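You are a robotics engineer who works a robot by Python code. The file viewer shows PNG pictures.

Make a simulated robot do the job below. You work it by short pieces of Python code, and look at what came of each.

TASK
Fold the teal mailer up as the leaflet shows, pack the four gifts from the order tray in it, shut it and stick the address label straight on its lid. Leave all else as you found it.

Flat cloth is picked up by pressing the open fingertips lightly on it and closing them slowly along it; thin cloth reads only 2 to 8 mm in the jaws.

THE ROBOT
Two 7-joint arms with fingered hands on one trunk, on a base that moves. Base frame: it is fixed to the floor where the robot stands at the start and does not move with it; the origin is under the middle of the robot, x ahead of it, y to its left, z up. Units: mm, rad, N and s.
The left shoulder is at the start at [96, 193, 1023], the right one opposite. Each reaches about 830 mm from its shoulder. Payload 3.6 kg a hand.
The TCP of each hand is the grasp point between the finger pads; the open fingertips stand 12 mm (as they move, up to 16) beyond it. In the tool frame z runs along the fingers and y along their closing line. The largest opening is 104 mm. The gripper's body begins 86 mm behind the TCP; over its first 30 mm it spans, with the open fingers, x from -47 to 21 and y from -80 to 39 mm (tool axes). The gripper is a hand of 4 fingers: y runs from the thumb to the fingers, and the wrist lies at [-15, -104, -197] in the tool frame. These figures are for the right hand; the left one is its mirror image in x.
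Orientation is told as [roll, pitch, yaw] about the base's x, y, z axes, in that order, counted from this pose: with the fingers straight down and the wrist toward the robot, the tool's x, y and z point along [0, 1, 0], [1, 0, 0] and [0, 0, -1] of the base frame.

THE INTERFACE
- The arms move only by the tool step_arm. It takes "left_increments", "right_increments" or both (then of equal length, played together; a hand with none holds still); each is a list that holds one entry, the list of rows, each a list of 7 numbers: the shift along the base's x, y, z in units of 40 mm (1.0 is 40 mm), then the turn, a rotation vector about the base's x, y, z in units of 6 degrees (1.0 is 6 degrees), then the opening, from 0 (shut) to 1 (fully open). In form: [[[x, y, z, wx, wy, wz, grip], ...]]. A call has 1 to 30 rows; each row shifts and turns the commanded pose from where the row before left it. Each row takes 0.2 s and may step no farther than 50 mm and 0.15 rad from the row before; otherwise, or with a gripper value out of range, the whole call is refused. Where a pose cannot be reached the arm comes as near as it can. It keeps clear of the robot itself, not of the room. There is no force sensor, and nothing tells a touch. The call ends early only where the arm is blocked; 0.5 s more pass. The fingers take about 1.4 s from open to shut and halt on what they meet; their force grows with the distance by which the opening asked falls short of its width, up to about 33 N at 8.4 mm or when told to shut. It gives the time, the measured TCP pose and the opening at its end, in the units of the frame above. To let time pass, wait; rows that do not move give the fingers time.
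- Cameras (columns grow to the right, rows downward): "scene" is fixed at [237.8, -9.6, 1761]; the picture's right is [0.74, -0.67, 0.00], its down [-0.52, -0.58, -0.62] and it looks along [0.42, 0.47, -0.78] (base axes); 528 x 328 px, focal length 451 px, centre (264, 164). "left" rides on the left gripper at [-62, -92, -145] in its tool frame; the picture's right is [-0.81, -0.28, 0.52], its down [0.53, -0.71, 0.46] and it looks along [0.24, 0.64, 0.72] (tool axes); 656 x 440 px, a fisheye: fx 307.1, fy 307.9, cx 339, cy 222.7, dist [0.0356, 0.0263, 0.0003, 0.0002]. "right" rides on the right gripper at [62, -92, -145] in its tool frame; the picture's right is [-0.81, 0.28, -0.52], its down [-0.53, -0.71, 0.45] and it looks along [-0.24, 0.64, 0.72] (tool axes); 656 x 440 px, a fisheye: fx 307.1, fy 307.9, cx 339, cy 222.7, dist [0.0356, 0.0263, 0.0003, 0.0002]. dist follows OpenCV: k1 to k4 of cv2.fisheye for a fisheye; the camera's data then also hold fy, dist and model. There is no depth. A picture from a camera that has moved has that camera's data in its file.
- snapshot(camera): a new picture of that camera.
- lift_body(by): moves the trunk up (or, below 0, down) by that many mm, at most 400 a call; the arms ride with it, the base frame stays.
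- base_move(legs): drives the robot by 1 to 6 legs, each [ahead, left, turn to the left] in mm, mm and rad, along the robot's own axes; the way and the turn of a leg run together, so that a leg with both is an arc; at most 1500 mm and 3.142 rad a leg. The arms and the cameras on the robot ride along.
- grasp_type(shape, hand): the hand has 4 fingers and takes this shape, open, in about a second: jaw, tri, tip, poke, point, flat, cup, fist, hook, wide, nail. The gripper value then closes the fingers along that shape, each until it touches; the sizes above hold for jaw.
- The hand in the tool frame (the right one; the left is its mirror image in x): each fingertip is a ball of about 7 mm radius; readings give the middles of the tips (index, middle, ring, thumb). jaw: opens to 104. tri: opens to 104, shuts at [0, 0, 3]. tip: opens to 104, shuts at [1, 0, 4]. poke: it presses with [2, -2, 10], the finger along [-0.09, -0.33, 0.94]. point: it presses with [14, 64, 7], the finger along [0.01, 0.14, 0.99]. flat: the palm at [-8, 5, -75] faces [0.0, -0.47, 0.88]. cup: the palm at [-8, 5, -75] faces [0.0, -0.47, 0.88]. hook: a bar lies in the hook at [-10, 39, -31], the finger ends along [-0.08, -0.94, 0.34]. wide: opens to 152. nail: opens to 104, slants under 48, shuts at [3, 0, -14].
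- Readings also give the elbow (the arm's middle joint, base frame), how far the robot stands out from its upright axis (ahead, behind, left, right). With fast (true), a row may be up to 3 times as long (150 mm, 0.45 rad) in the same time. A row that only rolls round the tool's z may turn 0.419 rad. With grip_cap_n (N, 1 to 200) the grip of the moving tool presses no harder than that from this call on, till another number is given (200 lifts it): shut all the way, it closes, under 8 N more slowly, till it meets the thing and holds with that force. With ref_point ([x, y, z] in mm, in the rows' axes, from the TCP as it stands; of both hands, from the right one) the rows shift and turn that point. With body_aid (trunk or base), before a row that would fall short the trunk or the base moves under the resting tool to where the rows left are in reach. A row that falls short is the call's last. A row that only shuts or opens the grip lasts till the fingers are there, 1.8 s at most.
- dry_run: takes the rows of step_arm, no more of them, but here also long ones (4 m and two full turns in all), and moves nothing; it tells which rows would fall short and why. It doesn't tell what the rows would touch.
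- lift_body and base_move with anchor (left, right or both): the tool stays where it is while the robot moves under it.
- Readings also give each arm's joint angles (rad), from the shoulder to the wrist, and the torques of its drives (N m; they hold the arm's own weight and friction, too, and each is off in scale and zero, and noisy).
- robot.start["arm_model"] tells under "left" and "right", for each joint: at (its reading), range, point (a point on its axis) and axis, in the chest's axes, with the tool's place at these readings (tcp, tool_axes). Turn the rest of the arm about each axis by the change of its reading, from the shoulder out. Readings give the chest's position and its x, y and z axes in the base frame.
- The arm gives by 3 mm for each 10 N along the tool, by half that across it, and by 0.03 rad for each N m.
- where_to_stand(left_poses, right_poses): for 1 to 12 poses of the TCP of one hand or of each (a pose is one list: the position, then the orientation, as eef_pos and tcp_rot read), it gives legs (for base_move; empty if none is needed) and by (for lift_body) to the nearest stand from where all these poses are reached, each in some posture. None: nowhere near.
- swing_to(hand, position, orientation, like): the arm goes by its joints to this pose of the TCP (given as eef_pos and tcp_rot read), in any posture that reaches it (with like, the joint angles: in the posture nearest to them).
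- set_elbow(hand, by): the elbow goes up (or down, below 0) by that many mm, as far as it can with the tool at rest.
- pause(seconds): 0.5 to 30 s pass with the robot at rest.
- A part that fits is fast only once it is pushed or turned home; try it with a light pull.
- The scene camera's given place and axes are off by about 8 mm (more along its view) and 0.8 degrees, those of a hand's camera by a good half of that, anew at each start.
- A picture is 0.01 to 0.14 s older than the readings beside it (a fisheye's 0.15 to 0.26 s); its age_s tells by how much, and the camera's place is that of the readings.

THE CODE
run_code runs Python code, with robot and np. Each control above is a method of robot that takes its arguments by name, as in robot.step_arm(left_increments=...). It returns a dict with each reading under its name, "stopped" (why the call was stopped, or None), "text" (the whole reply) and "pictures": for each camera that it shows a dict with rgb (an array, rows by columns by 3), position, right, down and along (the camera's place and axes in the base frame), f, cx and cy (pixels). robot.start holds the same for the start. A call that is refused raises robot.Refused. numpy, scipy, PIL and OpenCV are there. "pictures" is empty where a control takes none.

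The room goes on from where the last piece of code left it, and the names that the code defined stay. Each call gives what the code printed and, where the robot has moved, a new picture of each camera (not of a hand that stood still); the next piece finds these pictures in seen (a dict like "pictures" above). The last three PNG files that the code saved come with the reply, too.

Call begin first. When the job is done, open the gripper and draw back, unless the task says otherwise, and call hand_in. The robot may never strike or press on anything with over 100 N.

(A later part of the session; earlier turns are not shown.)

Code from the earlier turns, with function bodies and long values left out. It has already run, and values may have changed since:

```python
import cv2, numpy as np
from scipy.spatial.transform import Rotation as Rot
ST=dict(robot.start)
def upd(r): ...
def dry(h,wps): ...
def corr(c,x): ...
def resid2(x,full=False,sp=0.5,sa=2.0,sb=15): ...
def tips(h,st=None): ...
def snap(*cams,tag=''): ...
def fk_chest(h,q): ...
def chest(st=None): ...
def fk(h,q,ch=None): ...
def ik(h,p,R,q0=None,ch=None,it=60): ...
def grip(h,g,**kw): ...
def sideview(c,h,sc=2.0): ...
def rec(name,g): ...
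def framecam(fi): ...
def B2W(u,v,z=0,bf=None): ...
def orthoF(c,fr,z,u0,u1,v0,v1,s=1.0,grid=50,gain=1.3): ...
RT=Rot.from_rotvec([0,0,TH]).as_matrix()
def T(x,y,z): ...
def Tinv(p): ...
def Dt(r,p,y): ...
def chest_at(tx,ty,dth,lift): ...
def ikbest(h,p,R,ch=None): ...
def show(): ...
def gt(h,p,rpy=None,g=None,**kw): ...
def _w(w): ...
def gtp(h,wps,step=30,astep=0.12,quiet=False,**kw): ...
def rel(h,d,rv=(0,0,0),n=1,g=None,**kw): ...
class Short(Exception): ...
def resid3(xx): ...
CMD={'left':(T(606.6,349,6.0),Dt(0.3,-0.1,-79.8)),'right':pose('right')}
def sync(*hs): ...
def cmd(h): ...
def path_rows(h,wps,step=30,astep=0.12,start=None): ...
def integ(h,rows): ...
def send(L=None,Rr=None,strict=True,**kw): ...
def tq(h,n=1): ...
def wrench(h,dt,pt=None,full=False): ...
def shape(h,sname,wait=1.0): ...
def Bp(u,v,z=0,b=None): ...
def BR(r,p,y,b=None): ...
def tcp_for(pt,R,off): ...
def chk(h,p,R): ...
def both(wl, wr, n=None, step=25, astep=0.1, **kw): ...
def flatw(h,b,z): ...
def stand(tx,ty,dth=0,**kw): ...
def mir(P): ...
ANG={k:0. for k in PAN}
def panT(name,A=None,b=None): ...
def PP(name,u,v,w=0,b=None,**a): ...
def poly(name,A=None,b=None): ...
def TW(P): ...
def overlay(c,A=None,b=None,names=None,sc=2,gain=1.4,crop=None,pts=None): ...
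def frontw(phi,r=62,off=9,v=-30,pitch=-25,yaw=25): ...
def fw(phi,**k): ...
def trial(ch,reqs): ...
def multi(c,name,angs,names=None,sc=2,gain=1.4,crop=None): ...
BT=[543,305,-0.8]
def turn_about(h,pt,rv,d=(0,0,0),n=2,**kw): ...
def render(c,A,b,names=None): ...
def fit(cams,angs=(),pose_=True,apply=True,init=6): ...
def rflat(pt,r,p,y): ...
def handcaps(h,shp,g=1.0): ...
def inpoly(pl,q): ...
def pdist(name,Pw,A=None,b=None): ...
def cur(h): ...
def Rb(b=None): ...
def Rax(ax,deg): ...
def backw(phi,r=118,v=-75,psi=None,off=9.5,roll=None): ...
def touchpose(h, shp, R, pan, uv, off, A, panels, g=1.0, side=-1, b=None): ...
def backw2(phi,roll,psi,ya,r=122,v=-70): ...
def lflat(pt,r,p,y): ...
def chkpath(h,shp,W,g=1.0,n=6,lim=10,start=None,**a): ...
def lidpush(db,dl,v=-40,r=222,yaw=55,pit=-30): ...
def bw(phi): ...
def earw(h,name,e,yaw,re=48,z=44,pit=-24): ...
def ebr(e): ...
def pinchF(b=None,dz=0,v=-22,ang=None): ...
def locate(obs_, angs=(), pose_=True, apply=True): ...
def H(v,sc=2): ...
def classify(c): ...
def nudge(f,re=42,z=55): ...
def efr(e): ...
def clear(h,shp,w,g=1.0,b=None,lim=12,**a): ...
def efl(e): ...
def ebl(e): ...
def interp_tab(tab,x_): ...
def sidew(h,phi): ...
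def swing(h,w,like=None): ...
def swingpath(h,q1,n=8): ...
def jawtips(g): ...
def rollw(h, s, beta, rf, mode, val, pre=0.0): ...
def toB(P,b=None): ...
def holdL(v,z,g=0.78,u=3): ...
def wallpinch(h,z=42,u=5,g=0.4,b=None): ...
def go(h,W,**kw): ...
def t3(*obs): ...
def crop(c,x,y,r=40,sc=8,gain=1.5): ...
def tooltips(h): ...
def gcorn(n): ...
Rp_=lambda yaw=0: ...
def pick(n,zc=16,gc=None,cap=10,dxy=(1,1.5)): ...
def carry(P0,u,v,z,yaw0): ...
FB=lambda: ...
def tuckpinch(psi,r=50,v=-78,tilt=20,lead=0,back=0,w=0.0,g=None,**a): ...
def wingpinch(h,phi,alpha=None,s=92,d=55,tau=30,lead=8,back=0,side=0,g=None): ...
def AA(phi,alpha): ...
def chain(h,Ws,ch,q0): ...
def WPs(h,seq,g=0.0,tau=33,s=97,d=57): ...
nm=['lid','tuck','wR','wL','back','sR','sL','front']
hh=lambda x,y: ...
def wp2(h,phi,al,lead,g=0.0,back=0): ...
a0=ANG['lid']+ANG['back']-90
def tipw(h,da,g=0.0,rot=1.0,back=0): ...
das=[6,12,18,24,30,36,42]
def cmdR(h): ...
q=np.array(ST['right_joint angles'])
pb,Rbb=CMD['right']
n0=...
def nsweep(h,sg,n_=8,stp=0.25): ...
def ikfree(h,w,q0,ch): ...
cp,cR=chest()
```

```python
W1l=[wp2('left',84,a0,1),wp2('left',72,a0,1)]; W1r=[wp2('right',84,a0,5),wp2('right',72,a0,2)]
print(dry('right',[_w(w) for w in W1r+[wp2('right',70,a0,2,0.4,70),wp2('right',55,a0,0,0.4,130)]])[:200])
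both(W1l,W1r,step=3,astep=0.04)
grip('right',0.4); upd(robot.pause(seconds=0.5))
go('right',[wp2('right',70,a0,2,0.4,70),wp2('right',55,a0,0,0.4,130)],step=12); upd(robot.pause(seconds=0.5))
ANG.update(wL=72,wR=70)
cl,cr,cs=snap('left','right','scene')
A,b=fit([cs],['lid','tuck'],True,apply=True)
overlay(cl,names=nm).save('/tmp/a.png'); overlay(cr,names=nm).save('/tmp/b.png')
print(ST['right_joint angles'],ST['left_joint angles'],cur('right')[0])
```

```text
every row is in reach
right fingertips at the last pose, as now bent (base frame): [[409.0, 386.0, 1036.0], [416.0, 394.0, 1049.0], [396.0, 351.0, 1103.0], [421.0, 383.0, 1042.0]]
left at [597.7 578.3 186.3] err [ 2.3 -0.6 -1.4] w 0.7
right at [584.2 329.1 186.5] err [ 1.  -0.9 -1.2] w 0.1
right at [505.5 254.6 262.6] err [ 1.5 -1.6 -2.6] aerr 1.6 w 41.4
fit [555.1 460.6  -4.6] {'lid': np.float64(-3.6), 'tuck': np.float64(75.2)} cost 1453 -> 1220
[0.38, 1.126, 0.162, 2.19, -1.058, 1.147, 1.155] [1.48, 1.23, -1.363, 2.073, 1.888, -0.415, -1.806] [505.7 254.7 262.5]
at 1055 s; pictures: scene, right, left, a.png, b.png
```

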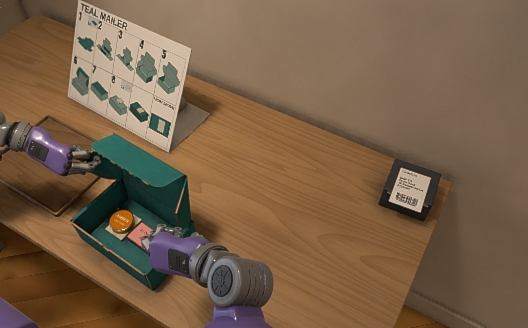

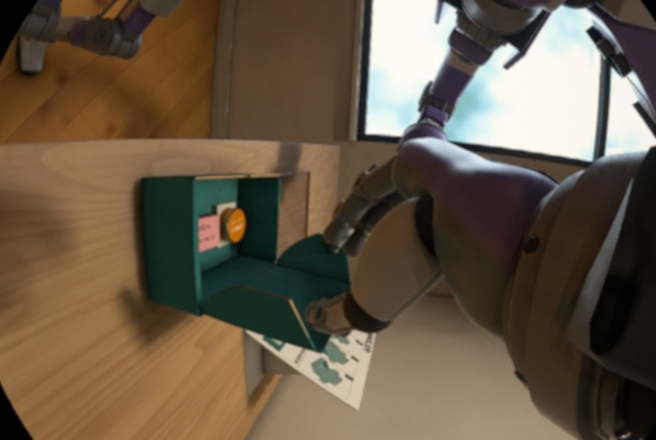

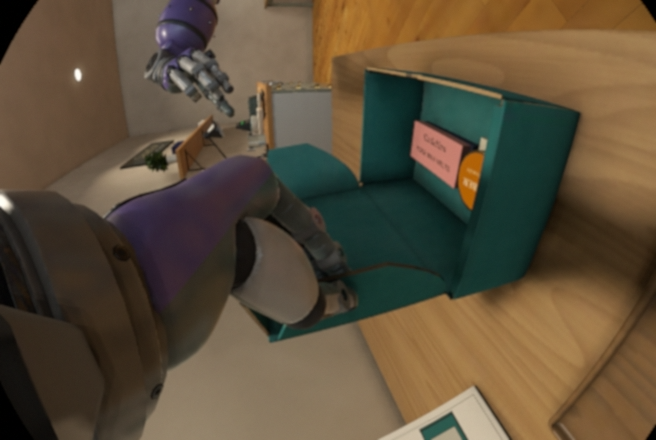

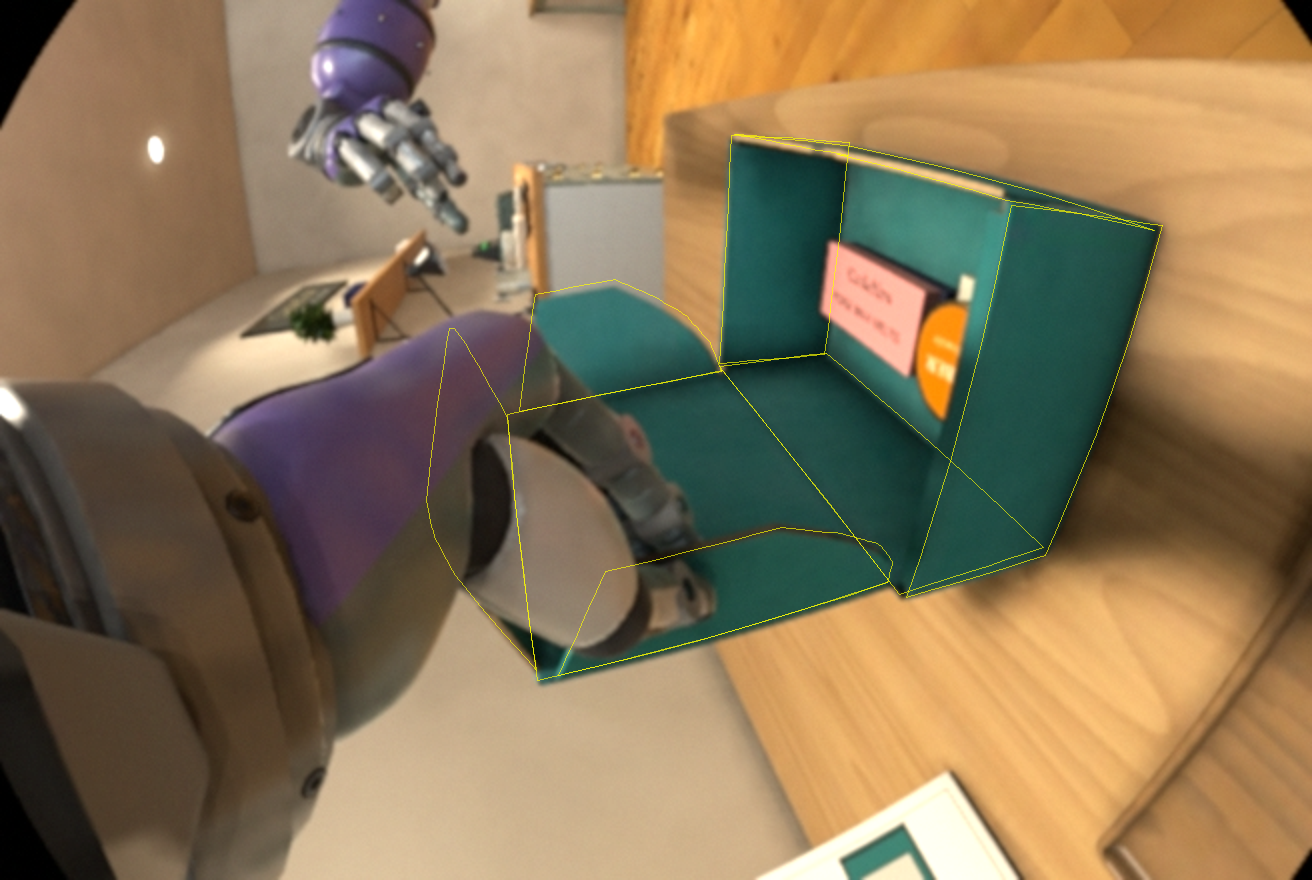

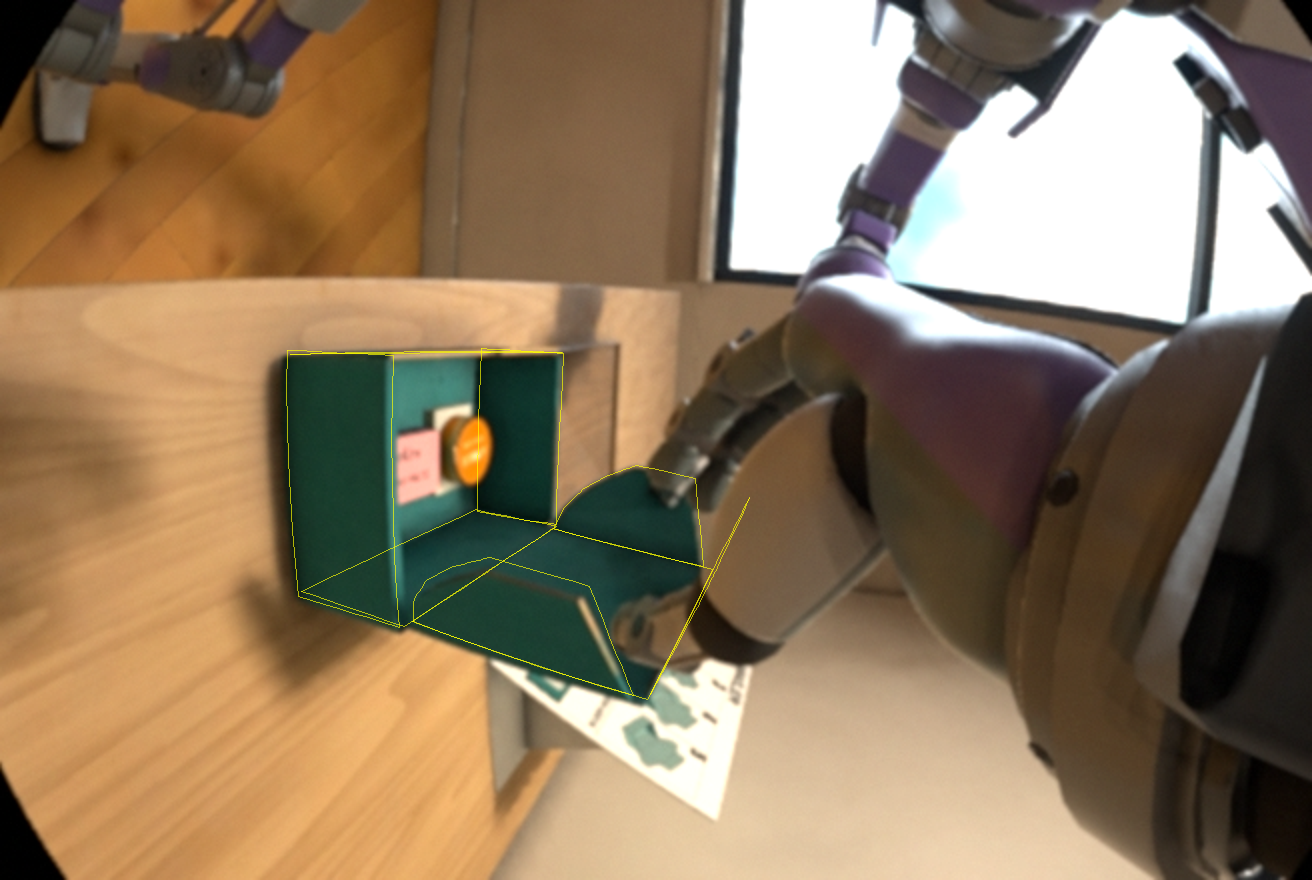

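```python
p,R=cmdR('right')
go('right',[(np.array([500,120,310.]),R,0.4),(np.array([520,20,330.]),Rot.from_euler('z',-25,degrees=True).as_matrix()@R,0.4)],step=25)
q=np.array(ST['right_joint angles']); print(q)
q2=q.copy(); q2[4]+=np.pi; q2[5]*=-1; q2[6]-=np.pi
tgt=cmdR('right'); ww=_w(tgt); q2,e,a=ik('right',ww[0],ww[1],q2); print(q2.round(2),e,a); swingpath('right',q2,12)
```

```text
right at [520.3  20.6 328.1] err [ 0.3  0.6 -1.9] aerr 1.4 w 41.4
[ 0.1  1.1  0.9  1.8 -1.   1.5  1.2]
[ 0.1  1.1  0.9  1.8  2.1 -1.5 -1.9] 0.10738108418821093 0.025917639868313695
    [497. 121. 355.] [153. -34. 306.]
    [513. 134. 444.] [153. -34. 306.]
    [524. 115. 530.] [152. -34. 306.]
    [537.  67. 601.] [152. -34. 306.]
    [557.  -1. 641.] [152. -34. 306.]
    [586. -71. 642.] [152. -34. 306.]
    [ 620. -121.  603.] [152. -34. 306.]
    [ 650. -132.  536.] [151. -34. 305.]
    [663. -98. 461.] [151. -34. 305.]
    [644. -28. 399.] [151. -33. 305.]
    [588.  55. 363.] [151. -33. 305.]
    [498. 123. 356.] [151. -33. 305.]
at 1058 s; pictures: scene, right
```

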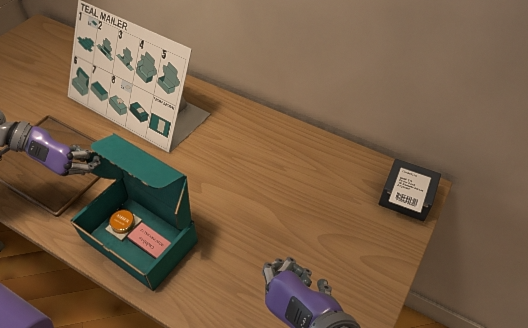

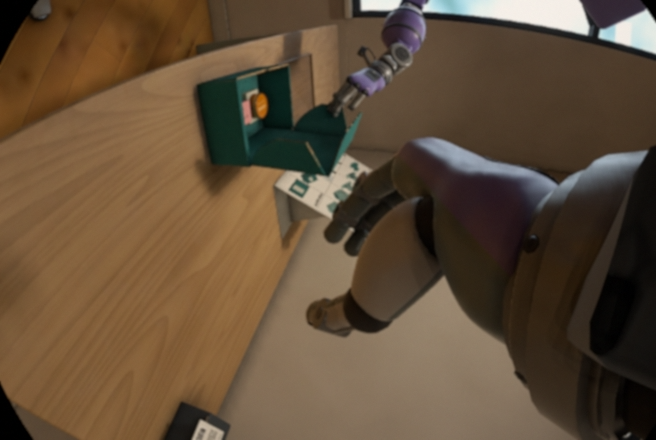

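```python
try: swing('right',tgt,like=q2)
except robot.Refused as e: print('refused',e)
ANG['wR']=62; a0=ANG['lid']+ANG['back']-90
Wr=[wp2('right',50,a0,0,0.4,150),wp2('right',62,a0,2,0.4,60),wp2('right',62,a0,4,0.4),wp2('right',80,a0,6),wp2('right',96,a0,8)]+[wp2('right',95,al,6) for al in (5,15,25,37)]+[wp2('right',92,35,0,0.4,70)]
print(dry('right',[_w(w) for w in Wr])[:300])
Wl=[wp2('left',80,a0,1),wp2('left',95,a0,1)]+[wp2('left',95,al,1) for al in (5,15,25,37)]+[wp2('left',92,35,0,0.4,70)]
print(dry('left',[_w(w) for w in Wl])[:300]); print(cur('left')[0]-cmd('left')[0])
```

```text
swing right [519.3  20.5 330.9] err [-0.7  0.5  0.9] [0.01, 1.14, 0.94, 1.79, 2.14, -1.42, -1.97]
every row is in reach
right fingertips at the last pose, as now bent (base frame): [[334.0, 505.0, 903.0], [333.0, 505.0, 921.0], [280.0, 460.0, 934.0], [342.0, 449.0, 910.0]]
every row is in reach
left fingertips at the last pose, as now bent (base frame): [[298.0, 677.0, 901.0], [297.0, 676.0, 916.0], [229.0, 667.0, 932.0], [296.0, 688.0, 907.0]]
[ 1.5 -1.6 -1.4]
at 1063 s; pictures: scene
```

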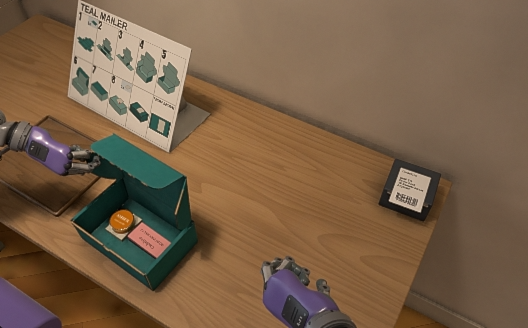

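```python
chkpath('right','tri',Wr[:3],0.4,lim=15)
go('right',Wr[:2],step=18); upd(robot.pause(seconds=0.5))
cr,cs=snap('right','scene'); fit([cs],['lid','tuck'],True,apply=True); a0=ANG['lid']+ANG['back']-90
multi(cr,'wR',[56,62,68],sc=3,gain=1.8,crop=(150,150,450,400)).save('/tmp/a.png')
print(toB(cur('left')[0]),toB(wp2('left',72,a0,1)[0]),ST['right_joint angles'])
```

```text
seg 2 {'wR': '8 ring'}
right at [541.1 303.2 225.3] err [ 1.8 -0.8  0.5] aerr 0.2 w 41.7
fit [553.6 460.6  -5.6] {'lid': np.float64(-3.6), 'tuck': np.float64(76.8)} cost 1192 -> 1169
[ 31.9 120.4 186. ] [ 34.  124.6 188.3] [0.703, 1.246, -0.41, 2.281, 1.759, -0.688, -1.667]
at 1068 s; pictures: scene, right, a.png
```

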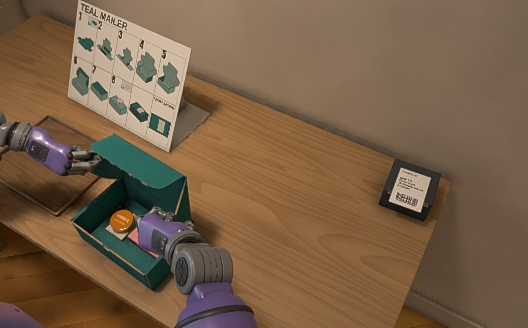

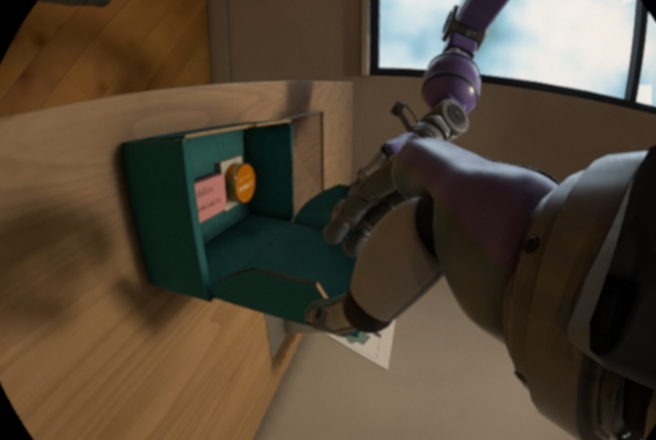

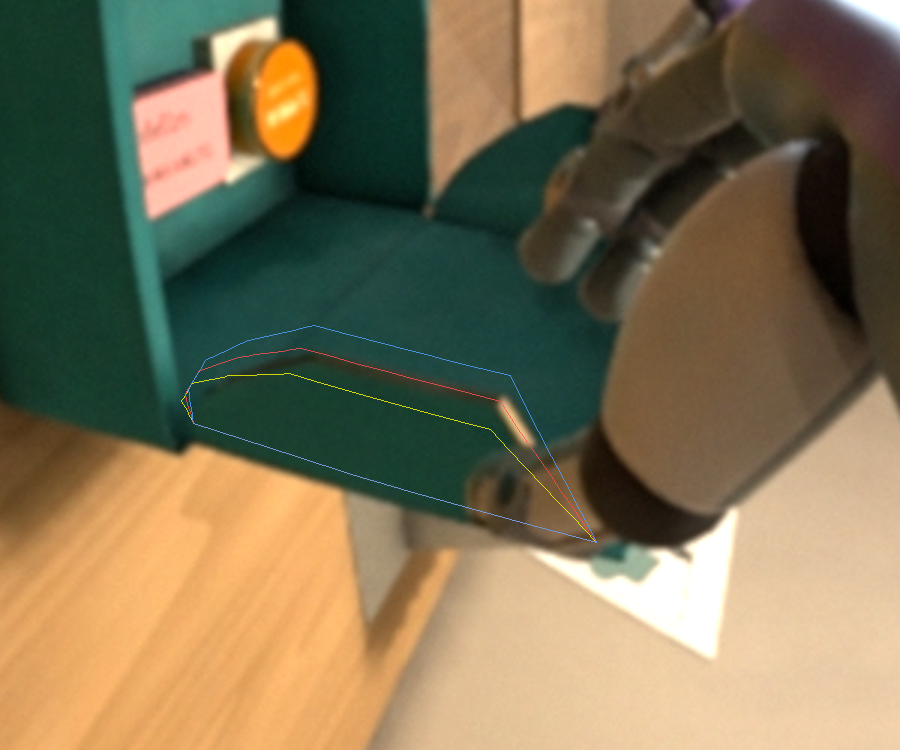

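```python
go('right',[wp2('right',61,a0,4,0.4)],step=8)
grip('right',0.0,grip_cap_n=25); upd(robot.pause(seconds=0.6)); print(tooltips('right').tolist())
b0=np.array(BT); b1=np.array([556,457,-3.0]); WLl=[];WRr=[]
for t in (0.33,0.66,1.0):
    BT[:]=b0+(b1-b0)*t
    WLl.append(wp2('left',76+(96-76)*t,a0,1)); WRr.append(wp2('right',61+(97-61)*t,a0,4+5*t))
both(WLl,WRr,step=3,astep=0.04); upd(robot.pause(seconds=0.8))
ANG.update(wL=95,wR=95)
cl,cr,cs=snap('left','right','scene')
A,b=fit([cs],['lid'],True,apply=False)
overlay(cl,A,b,names=nm).save('/tmp/a.png'); overlay(cr,A,b,names=nm).save('/tmp/b.png')
for h in('left','right'): print(h,toB(cur(h)[0],b),ST[h+'_joint angles'])
```

```text
right at [578.6 323.3 188.6] err [-0.1  0.5  0.7] aerr 0.3 w 41.7
[[5.0, 3.9, 3.1], [-8.9, 2.6, 4.0], [-25.1, -4.6, -66.0], [-1.3, -8.2, 1.9]]
left at [593.  555.8 187.1] err [ 0.2 -0.5 -1.4] w 0.5
right at [583.1 354.2 188.7] err [ 0.7 -1.2  0.2] w 0.1
fit [556.4 452.5  -3.7] {'lid': np.float64(-3.6)} cost 950 -> 802
left [ 29.9 105.4 187. ] [1.307, 1.096, -1.215, 2.323, 0.508, -0.703, -0.34]
right [ 33.  -96.5 188.7] [0.745, 0.585, -0.618, 2.409, 0.25, -1.281, -0.593]
at 1079 s; pictures: scene, right, left, a.png, b.png
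```

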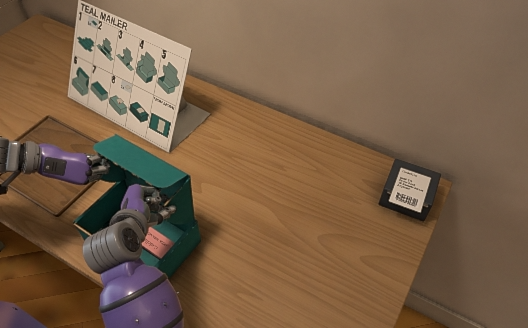

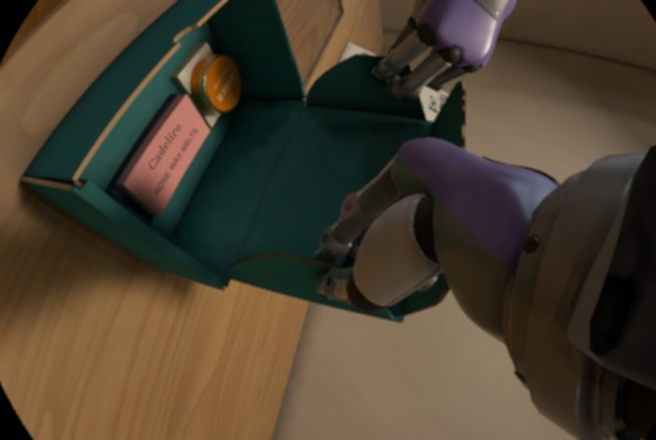

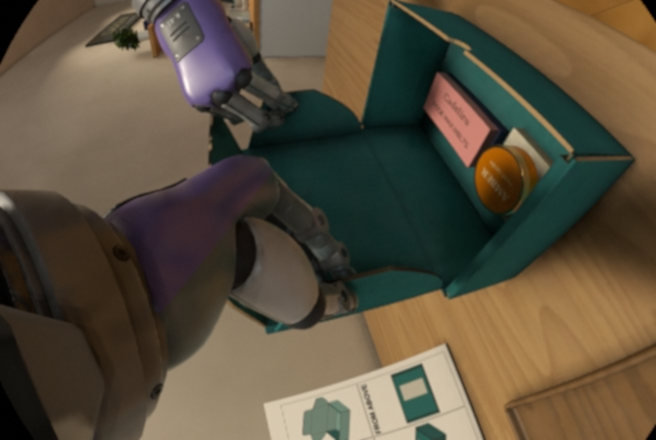

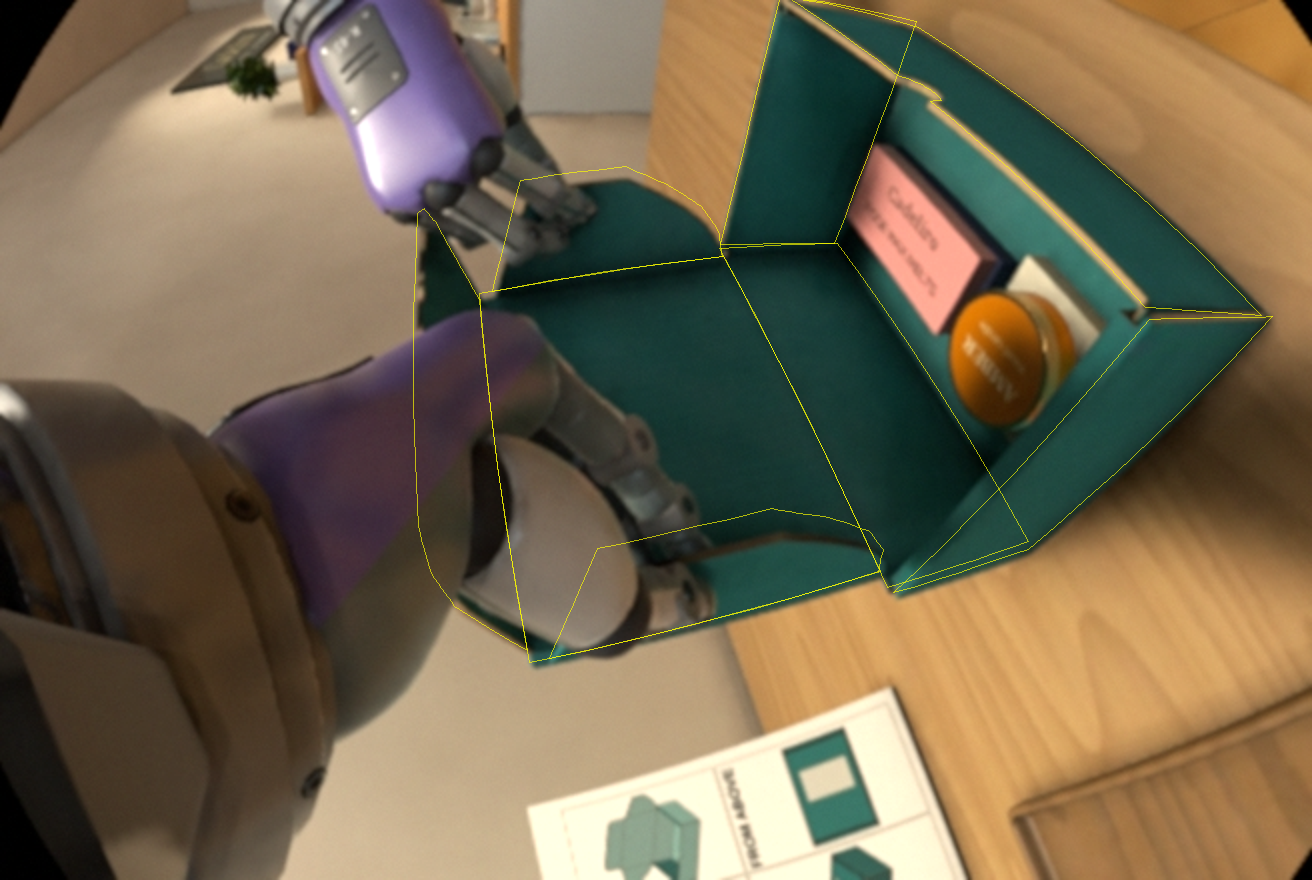

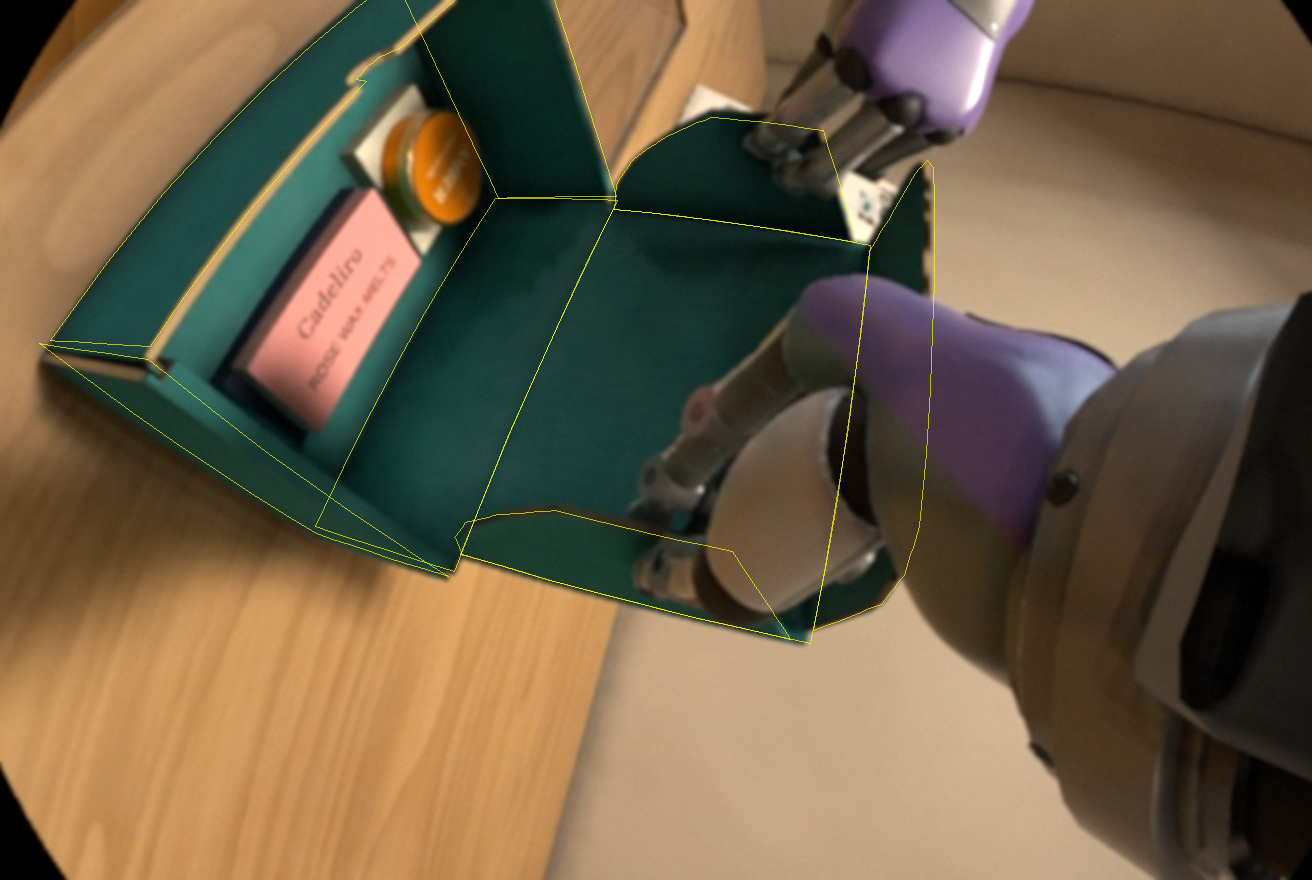

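```python
BT[:]=b; ANG['lid']=A['lid']; a0=ANG['lid']+ANG['back']-90
both([wp2('left',97,a0,4)],[wp2('right',96,a0,7)],step=2,astep=0.02); upd(robot.pause(seconds=0.8))
cl,cr,cs=snap('left','right','scene')
A,b=fit([cs],['lid'],True,apply=False)
overlay(cl,A,b,names=nm).save('/tmp/a.png'); overlay(cr,A,b,names=nm).save('/tmp/b.png')
for h in('left','right'): print(h,toB(cur(h)[0],b),ST[h+'_joint angles'])
```

```text
left at [594.9 549.8 186.5] err [ 0.5 -0.5 -2. ] w 0.5
right at [581.9 350.5 187.4] err [ 0.5  0.8 -1.1] w 0.1
fit [557.9 451.   -3.3] {'lid': np.float64(-3.6)} cost 935 -> 890
left [ 31.3 100.7 186.6] [1.288, 1.042, -1.196, 2.335, 0.436, -0.81, -0.271]
right [ 30.3 -99.2 187.7] [0.74, 0.632, -0.593, 2.409, 0.318, -1.23, -0.62]
at 1081 s; pictures: scene, right, left, a.png, b.png
```

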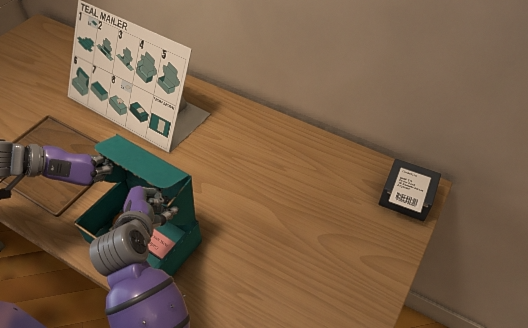

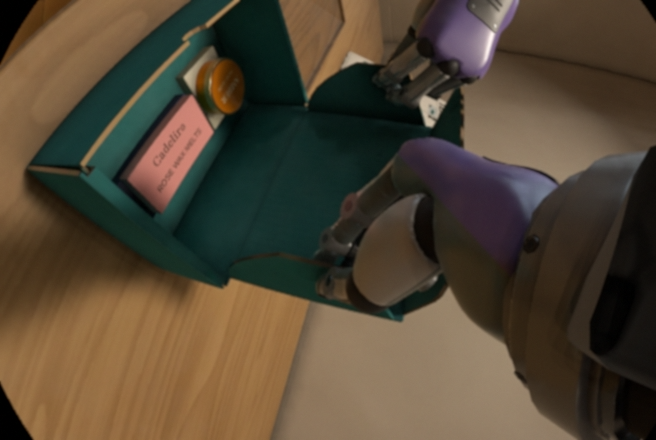

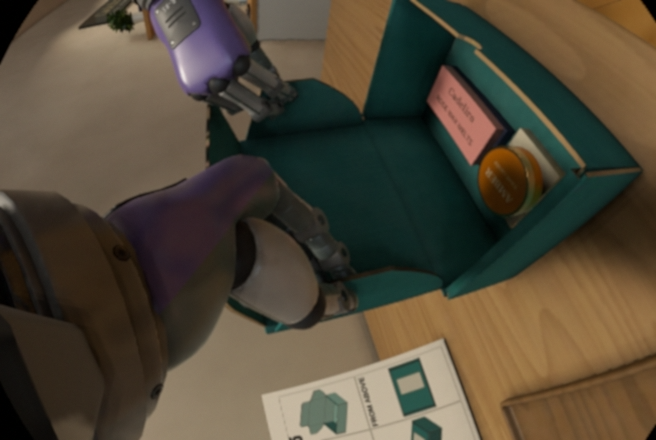

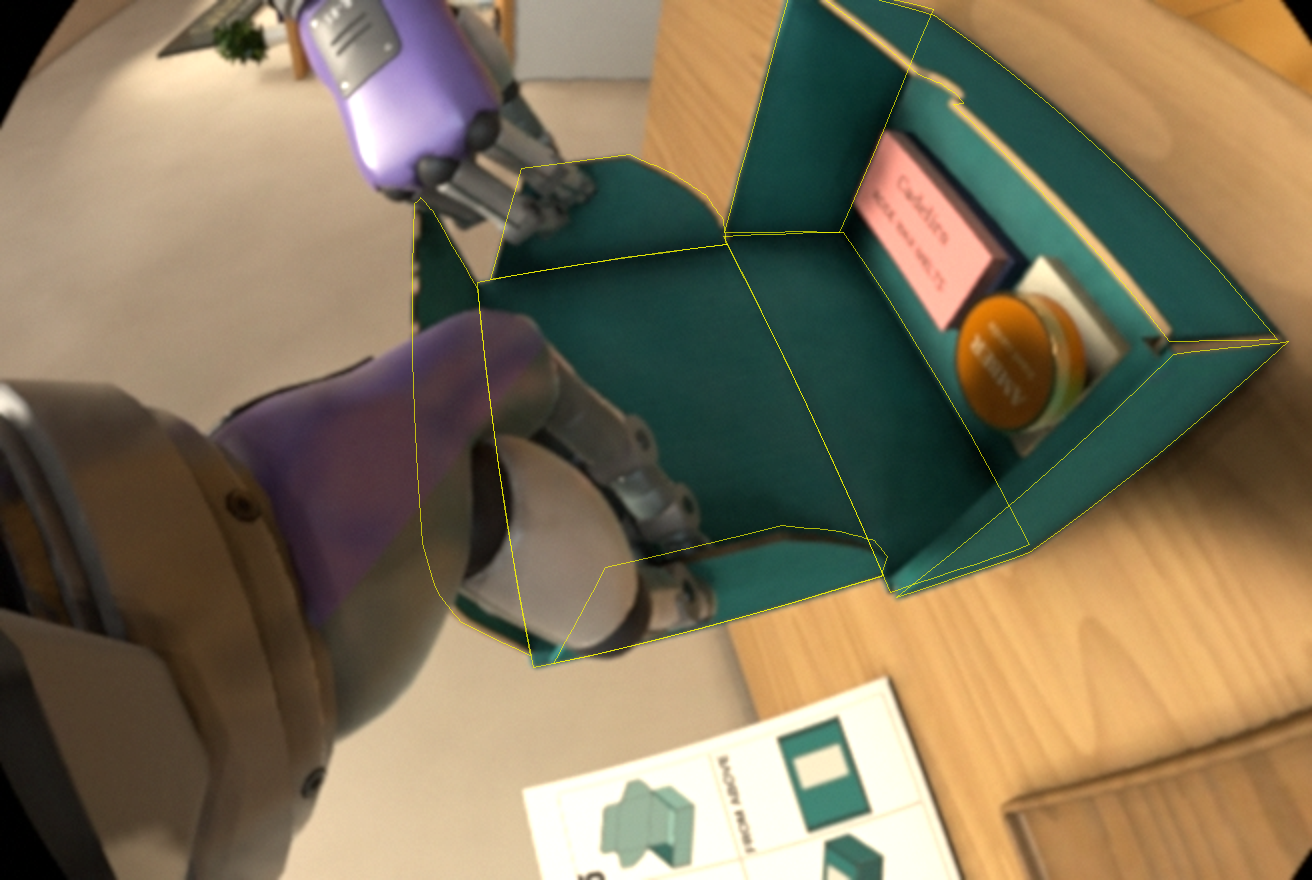

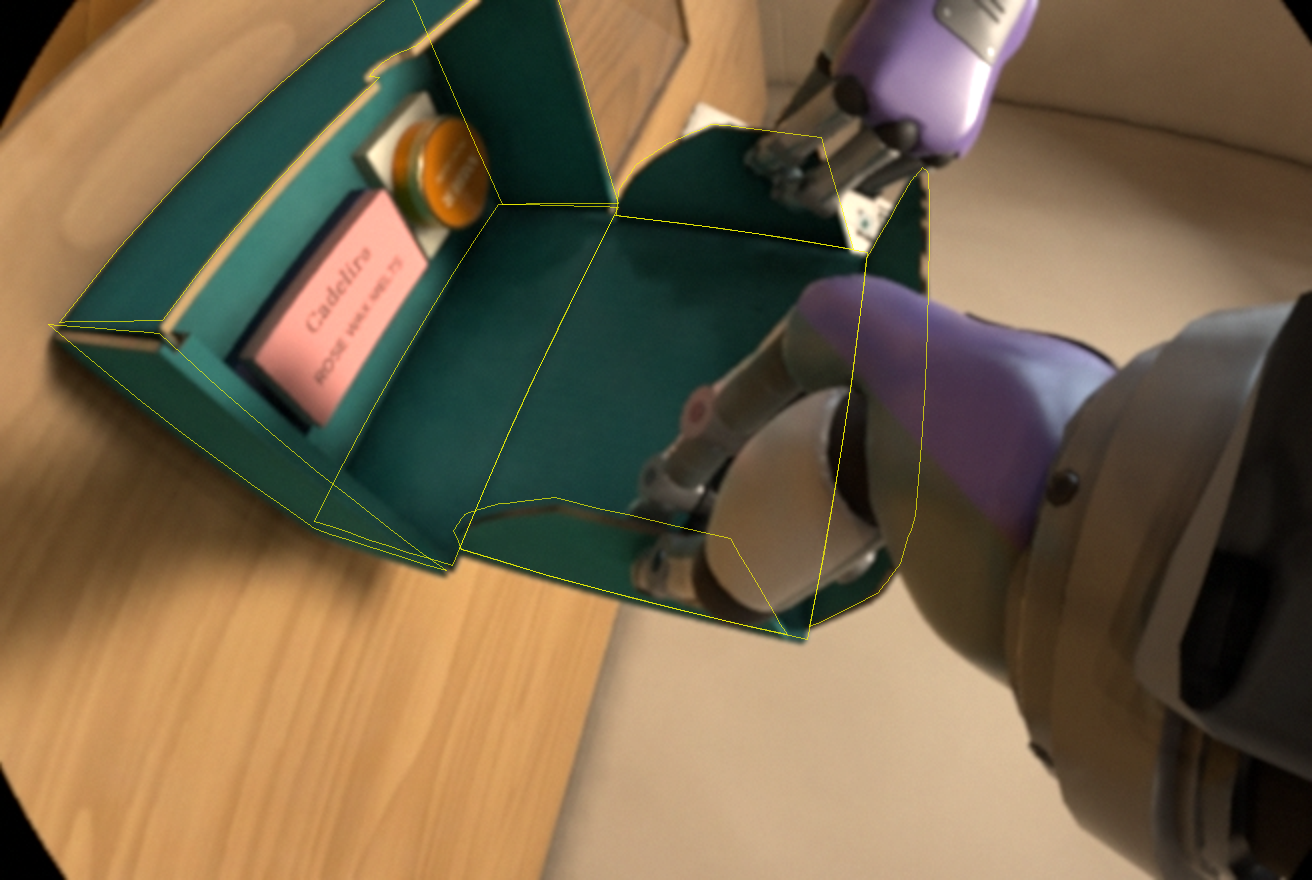

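```python
BT[:]=b; ANG['lid']=A['lid']; ANG.update(wL=93,wR=93); a0=ANG['lid']+ANG['back']-90
C0={h:cmdR(h) for h in('left','right')}; Hn=PP('lid',161,0,0); axn=Rb()@np.array([0,-1.,0])
ok=True
for h in('left','right'):
    t=dry(h,[_w(tipw(h,d_)) for d_ in das]+[_w(tipw(h,40,back=70))]); print(t[:200]); ok&='every row' in t
if ok:
    both([tipw('left',d_) for d_ in das[:4]],[tipw('right',d_) for d_ in das[:4]],step=3,astep=0.03); upd(robot.pause(seconds=0.6))
    ANG['lid']+=24
    cl,cr,cs=snap('left','right','scene')
    A,b=fit([cs],['lid'],True,apply=False)
    overlay(cl,A,b,names=nm).save('/tmp/a.png'); overlay(cr,A,b,names=nm).save('/tmp/b.png')
    print(ST['left_joint angles'],ST['right_joint angles'])
```

```text
every row is in reach
left fingertips at the last pose, as now bent (base frame): [[305.0, 654.0, 904.0], [304.0, 654.0, 921.0], [238.0, 637.0, 934.0], [301.0, 666.0, 909.0]]
every row is in reach
right fingertips at the last pose, as now bent (base frame): [[343.0, 486.0, 903.0], [344.0, 485.0, 921.0], [274.0, 473.0, 936.0], [342.0, 474.0, 911.0]]
left at [557.9 552.5 159. ] err [ 0.8 -0.  -1.3] w 0.5
right at [544.  350.1 160.4] err [-0.2 -1.7  0.7] w 0.1
fit [556.4 450.2  -3.7] {'lid': np.float64(20.4)} cost 993 -> 964
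[0.686, 1.035, -1.033, 2.356, -0.654, -0.62, 0.068] [0.23, 0.599, -0.588, 2.402, -0.443, -0.641, -0.562]
at 1085 s; pictures: scene, right, left, a.png, b.png
```

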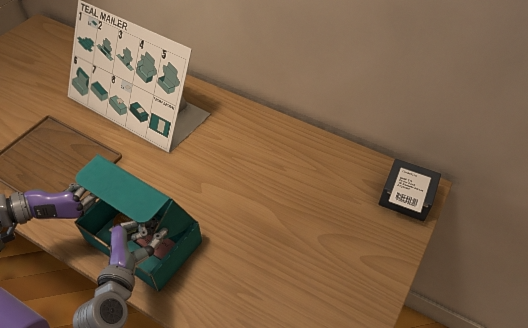

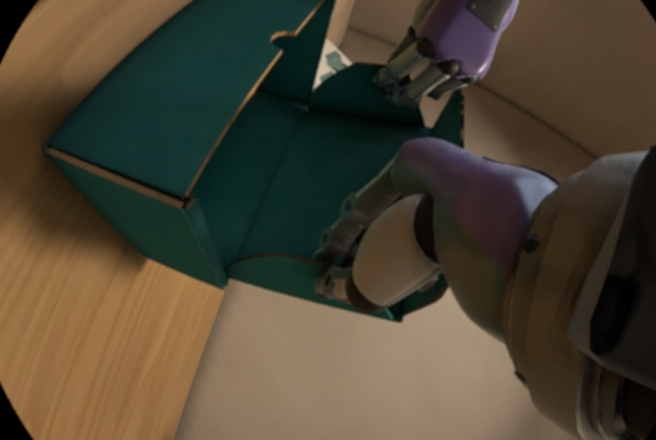

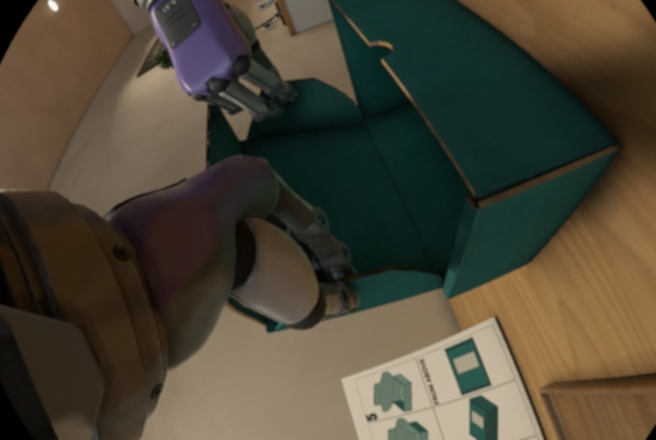

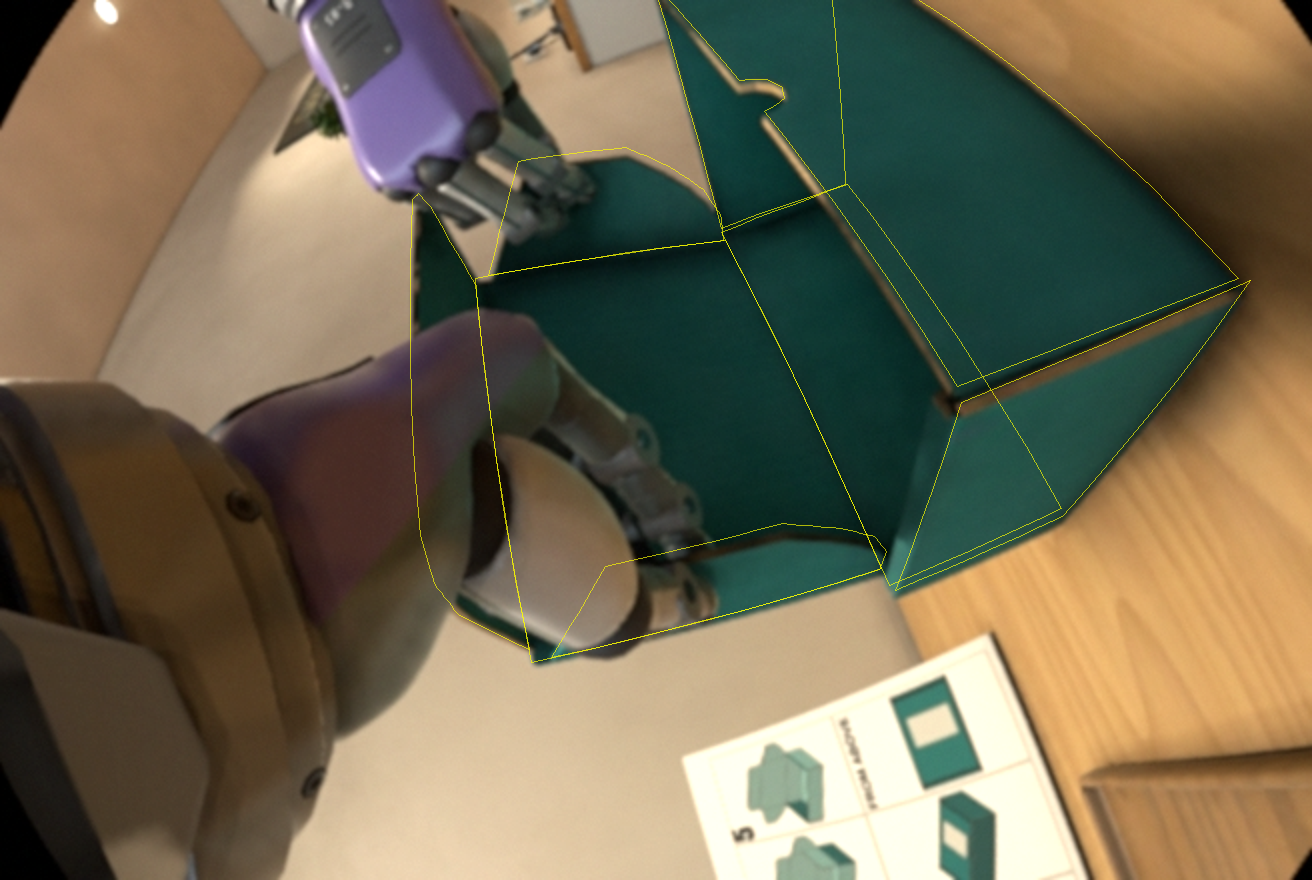

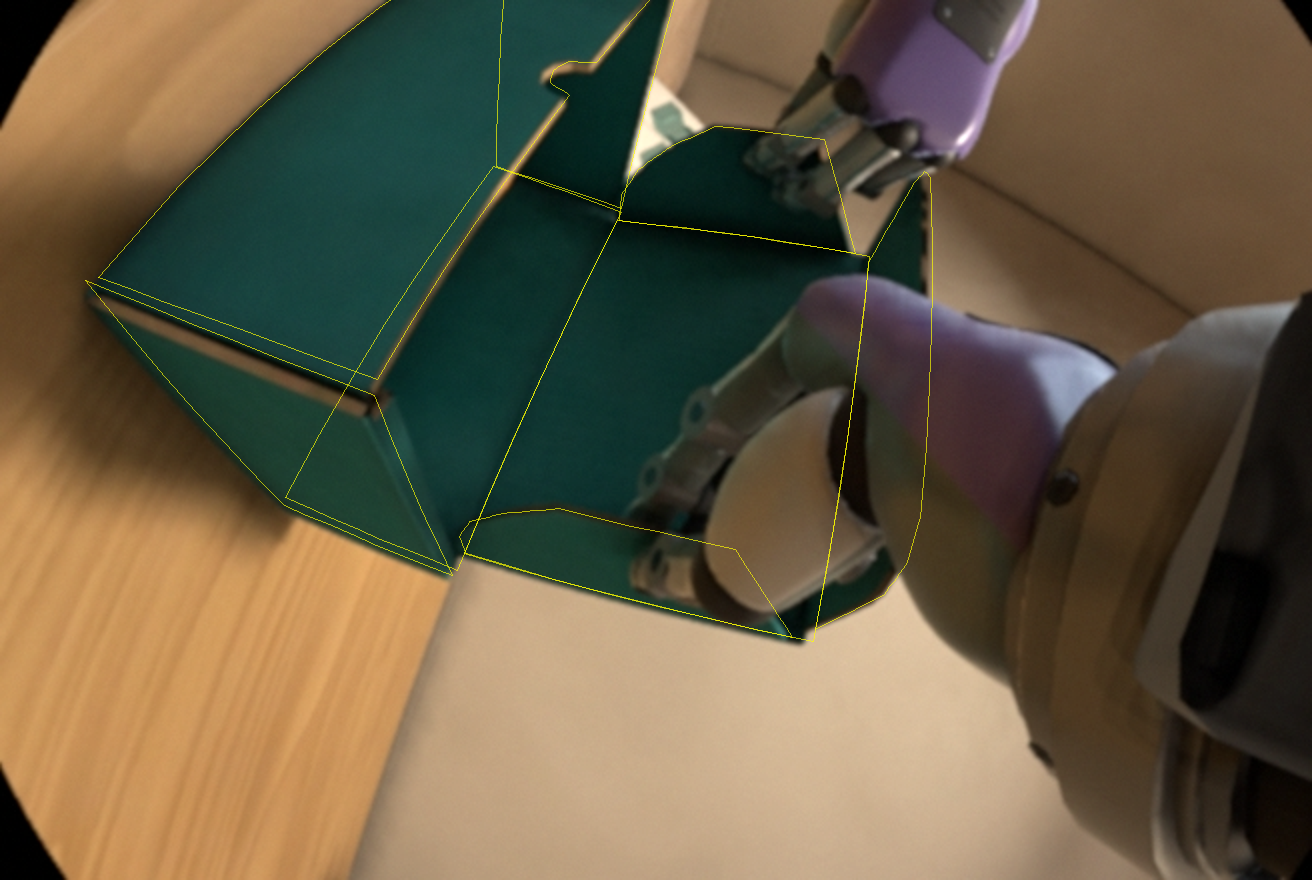

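```python
for d_ in (42,45,48):
    print(d_,[clear(h,'tri',tipw(h,d_),0.05,lim=22,**AA(93,a0+d_)) for h in('left','right')])
dd=[30,36,41,45]; ok=True
for h in('left','right'):
    t=dry(h,[_w(tipw(h,d_)) for d_ in dd]+[_w(tipw(h,43,back=70))]); print(t[:200]); ok&='every row' in t
if ok:
    both([tipw('left',d_) for d_ in dd],[tipw('right',d_) for d_ in dd],step=3,astep=0.03); upd(robot.pause(seconds=2.0))
    ANG['lid']=a0+45+90-ANG['back']
    cl,cr,cs=snap('left','right','scene')
    A,b=fit([cs],['lid'],True,apply=False)
    overlay(cl,A,b,names=nm).save('/tmp/a.png'); overlay(cr,A,b,names=nm).save('/tmp/b.png'); overlay(cs,A,b,names=[],sc=4,crop=(40,130,260,310)).save('/tmp/c.png')
    print(ST['left_joint angles'],ST['right_joint angles'])
```

```text
42 [{'front': '17 thumb', 'eFL': '19 thumb', 'wL': '-3 thumb', 'tuck': '8 ring', 'sL': '17 thumb', 'pL': '18 thumb', 'iL': '18 thumb'}, {'front': '16 thumb', 'eFR': '18 thumb', 'wR': '-4 thumb', 'tuck': '8 ring', 'sR': '16 thumb', 'pR': '17 thumb', 'iR': '17 thumb'}]
45 [{'front': '9 thumb', 'eFL': '11 thumb', 'wL': '-3 thumb', 'tuck': '8 ring', 'sL': '9 thumb', 'pL': '10 thumb', 'iL': '11 thumb'}, {'front': '8 thumb', 'eFR': '10 thumb', 'wR': '-4 thumb', 'tuck': '8 ring', 'sR': '8 thumb', 'pR': '9 thumb', 'iR': '10 thumb'}]
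48 [{'front': '2 thumb', 'eFL': '4 thumb', 'wL': '-3 thumb', 'tuck': '8 ring', 'sL': '1 thumb', 'pL': '3 thumb', 'iL': '4 thumb'}, {'front': '0 thumb', 'eFR': '2 thumb', 'wR': '-4 thumb', 'tuck': '8 ring', 'sR': '1 thumb', 'pR': '2 thumb', 'iR': '2 thumb'}]
every row is in reach
left fingertips at the last pose, as now bent (base frame): [[303.0, 653.0, 894.0], [302.0, 653.0, 912.0], [235.0, 636.0, 921.0], [299.0, 665.0, 899.0]]
every row is in reach
right fingertips at the last pose, as now bent (base frame): [[341.0, 486.0, 894.0], [340.0, 484.0, 912.0], [270.0, 473.0, 923.0], [340.0, 473.0, 902.0]]
left at [536.8 554.1 122.9] err [ 0.5  0.4 -1.9] w 0.6
right at [525.3 351.9 123.9] err [ 1.6 -1.1 -0. ] w 0.1
fit [558.6 450.2  -2.7] {'lid': np.float64(42.1)} cost 658 -> 624
[0.428, 0.894, -0.997, 2.053, -1.813, -0.653, 0.77] [-0.141, -0.005, -0.152, 2.072, -0.963, 0.351, -0.623]
at 1090 s; pictures: scene, right, left, a.png, b.png, c.png
```

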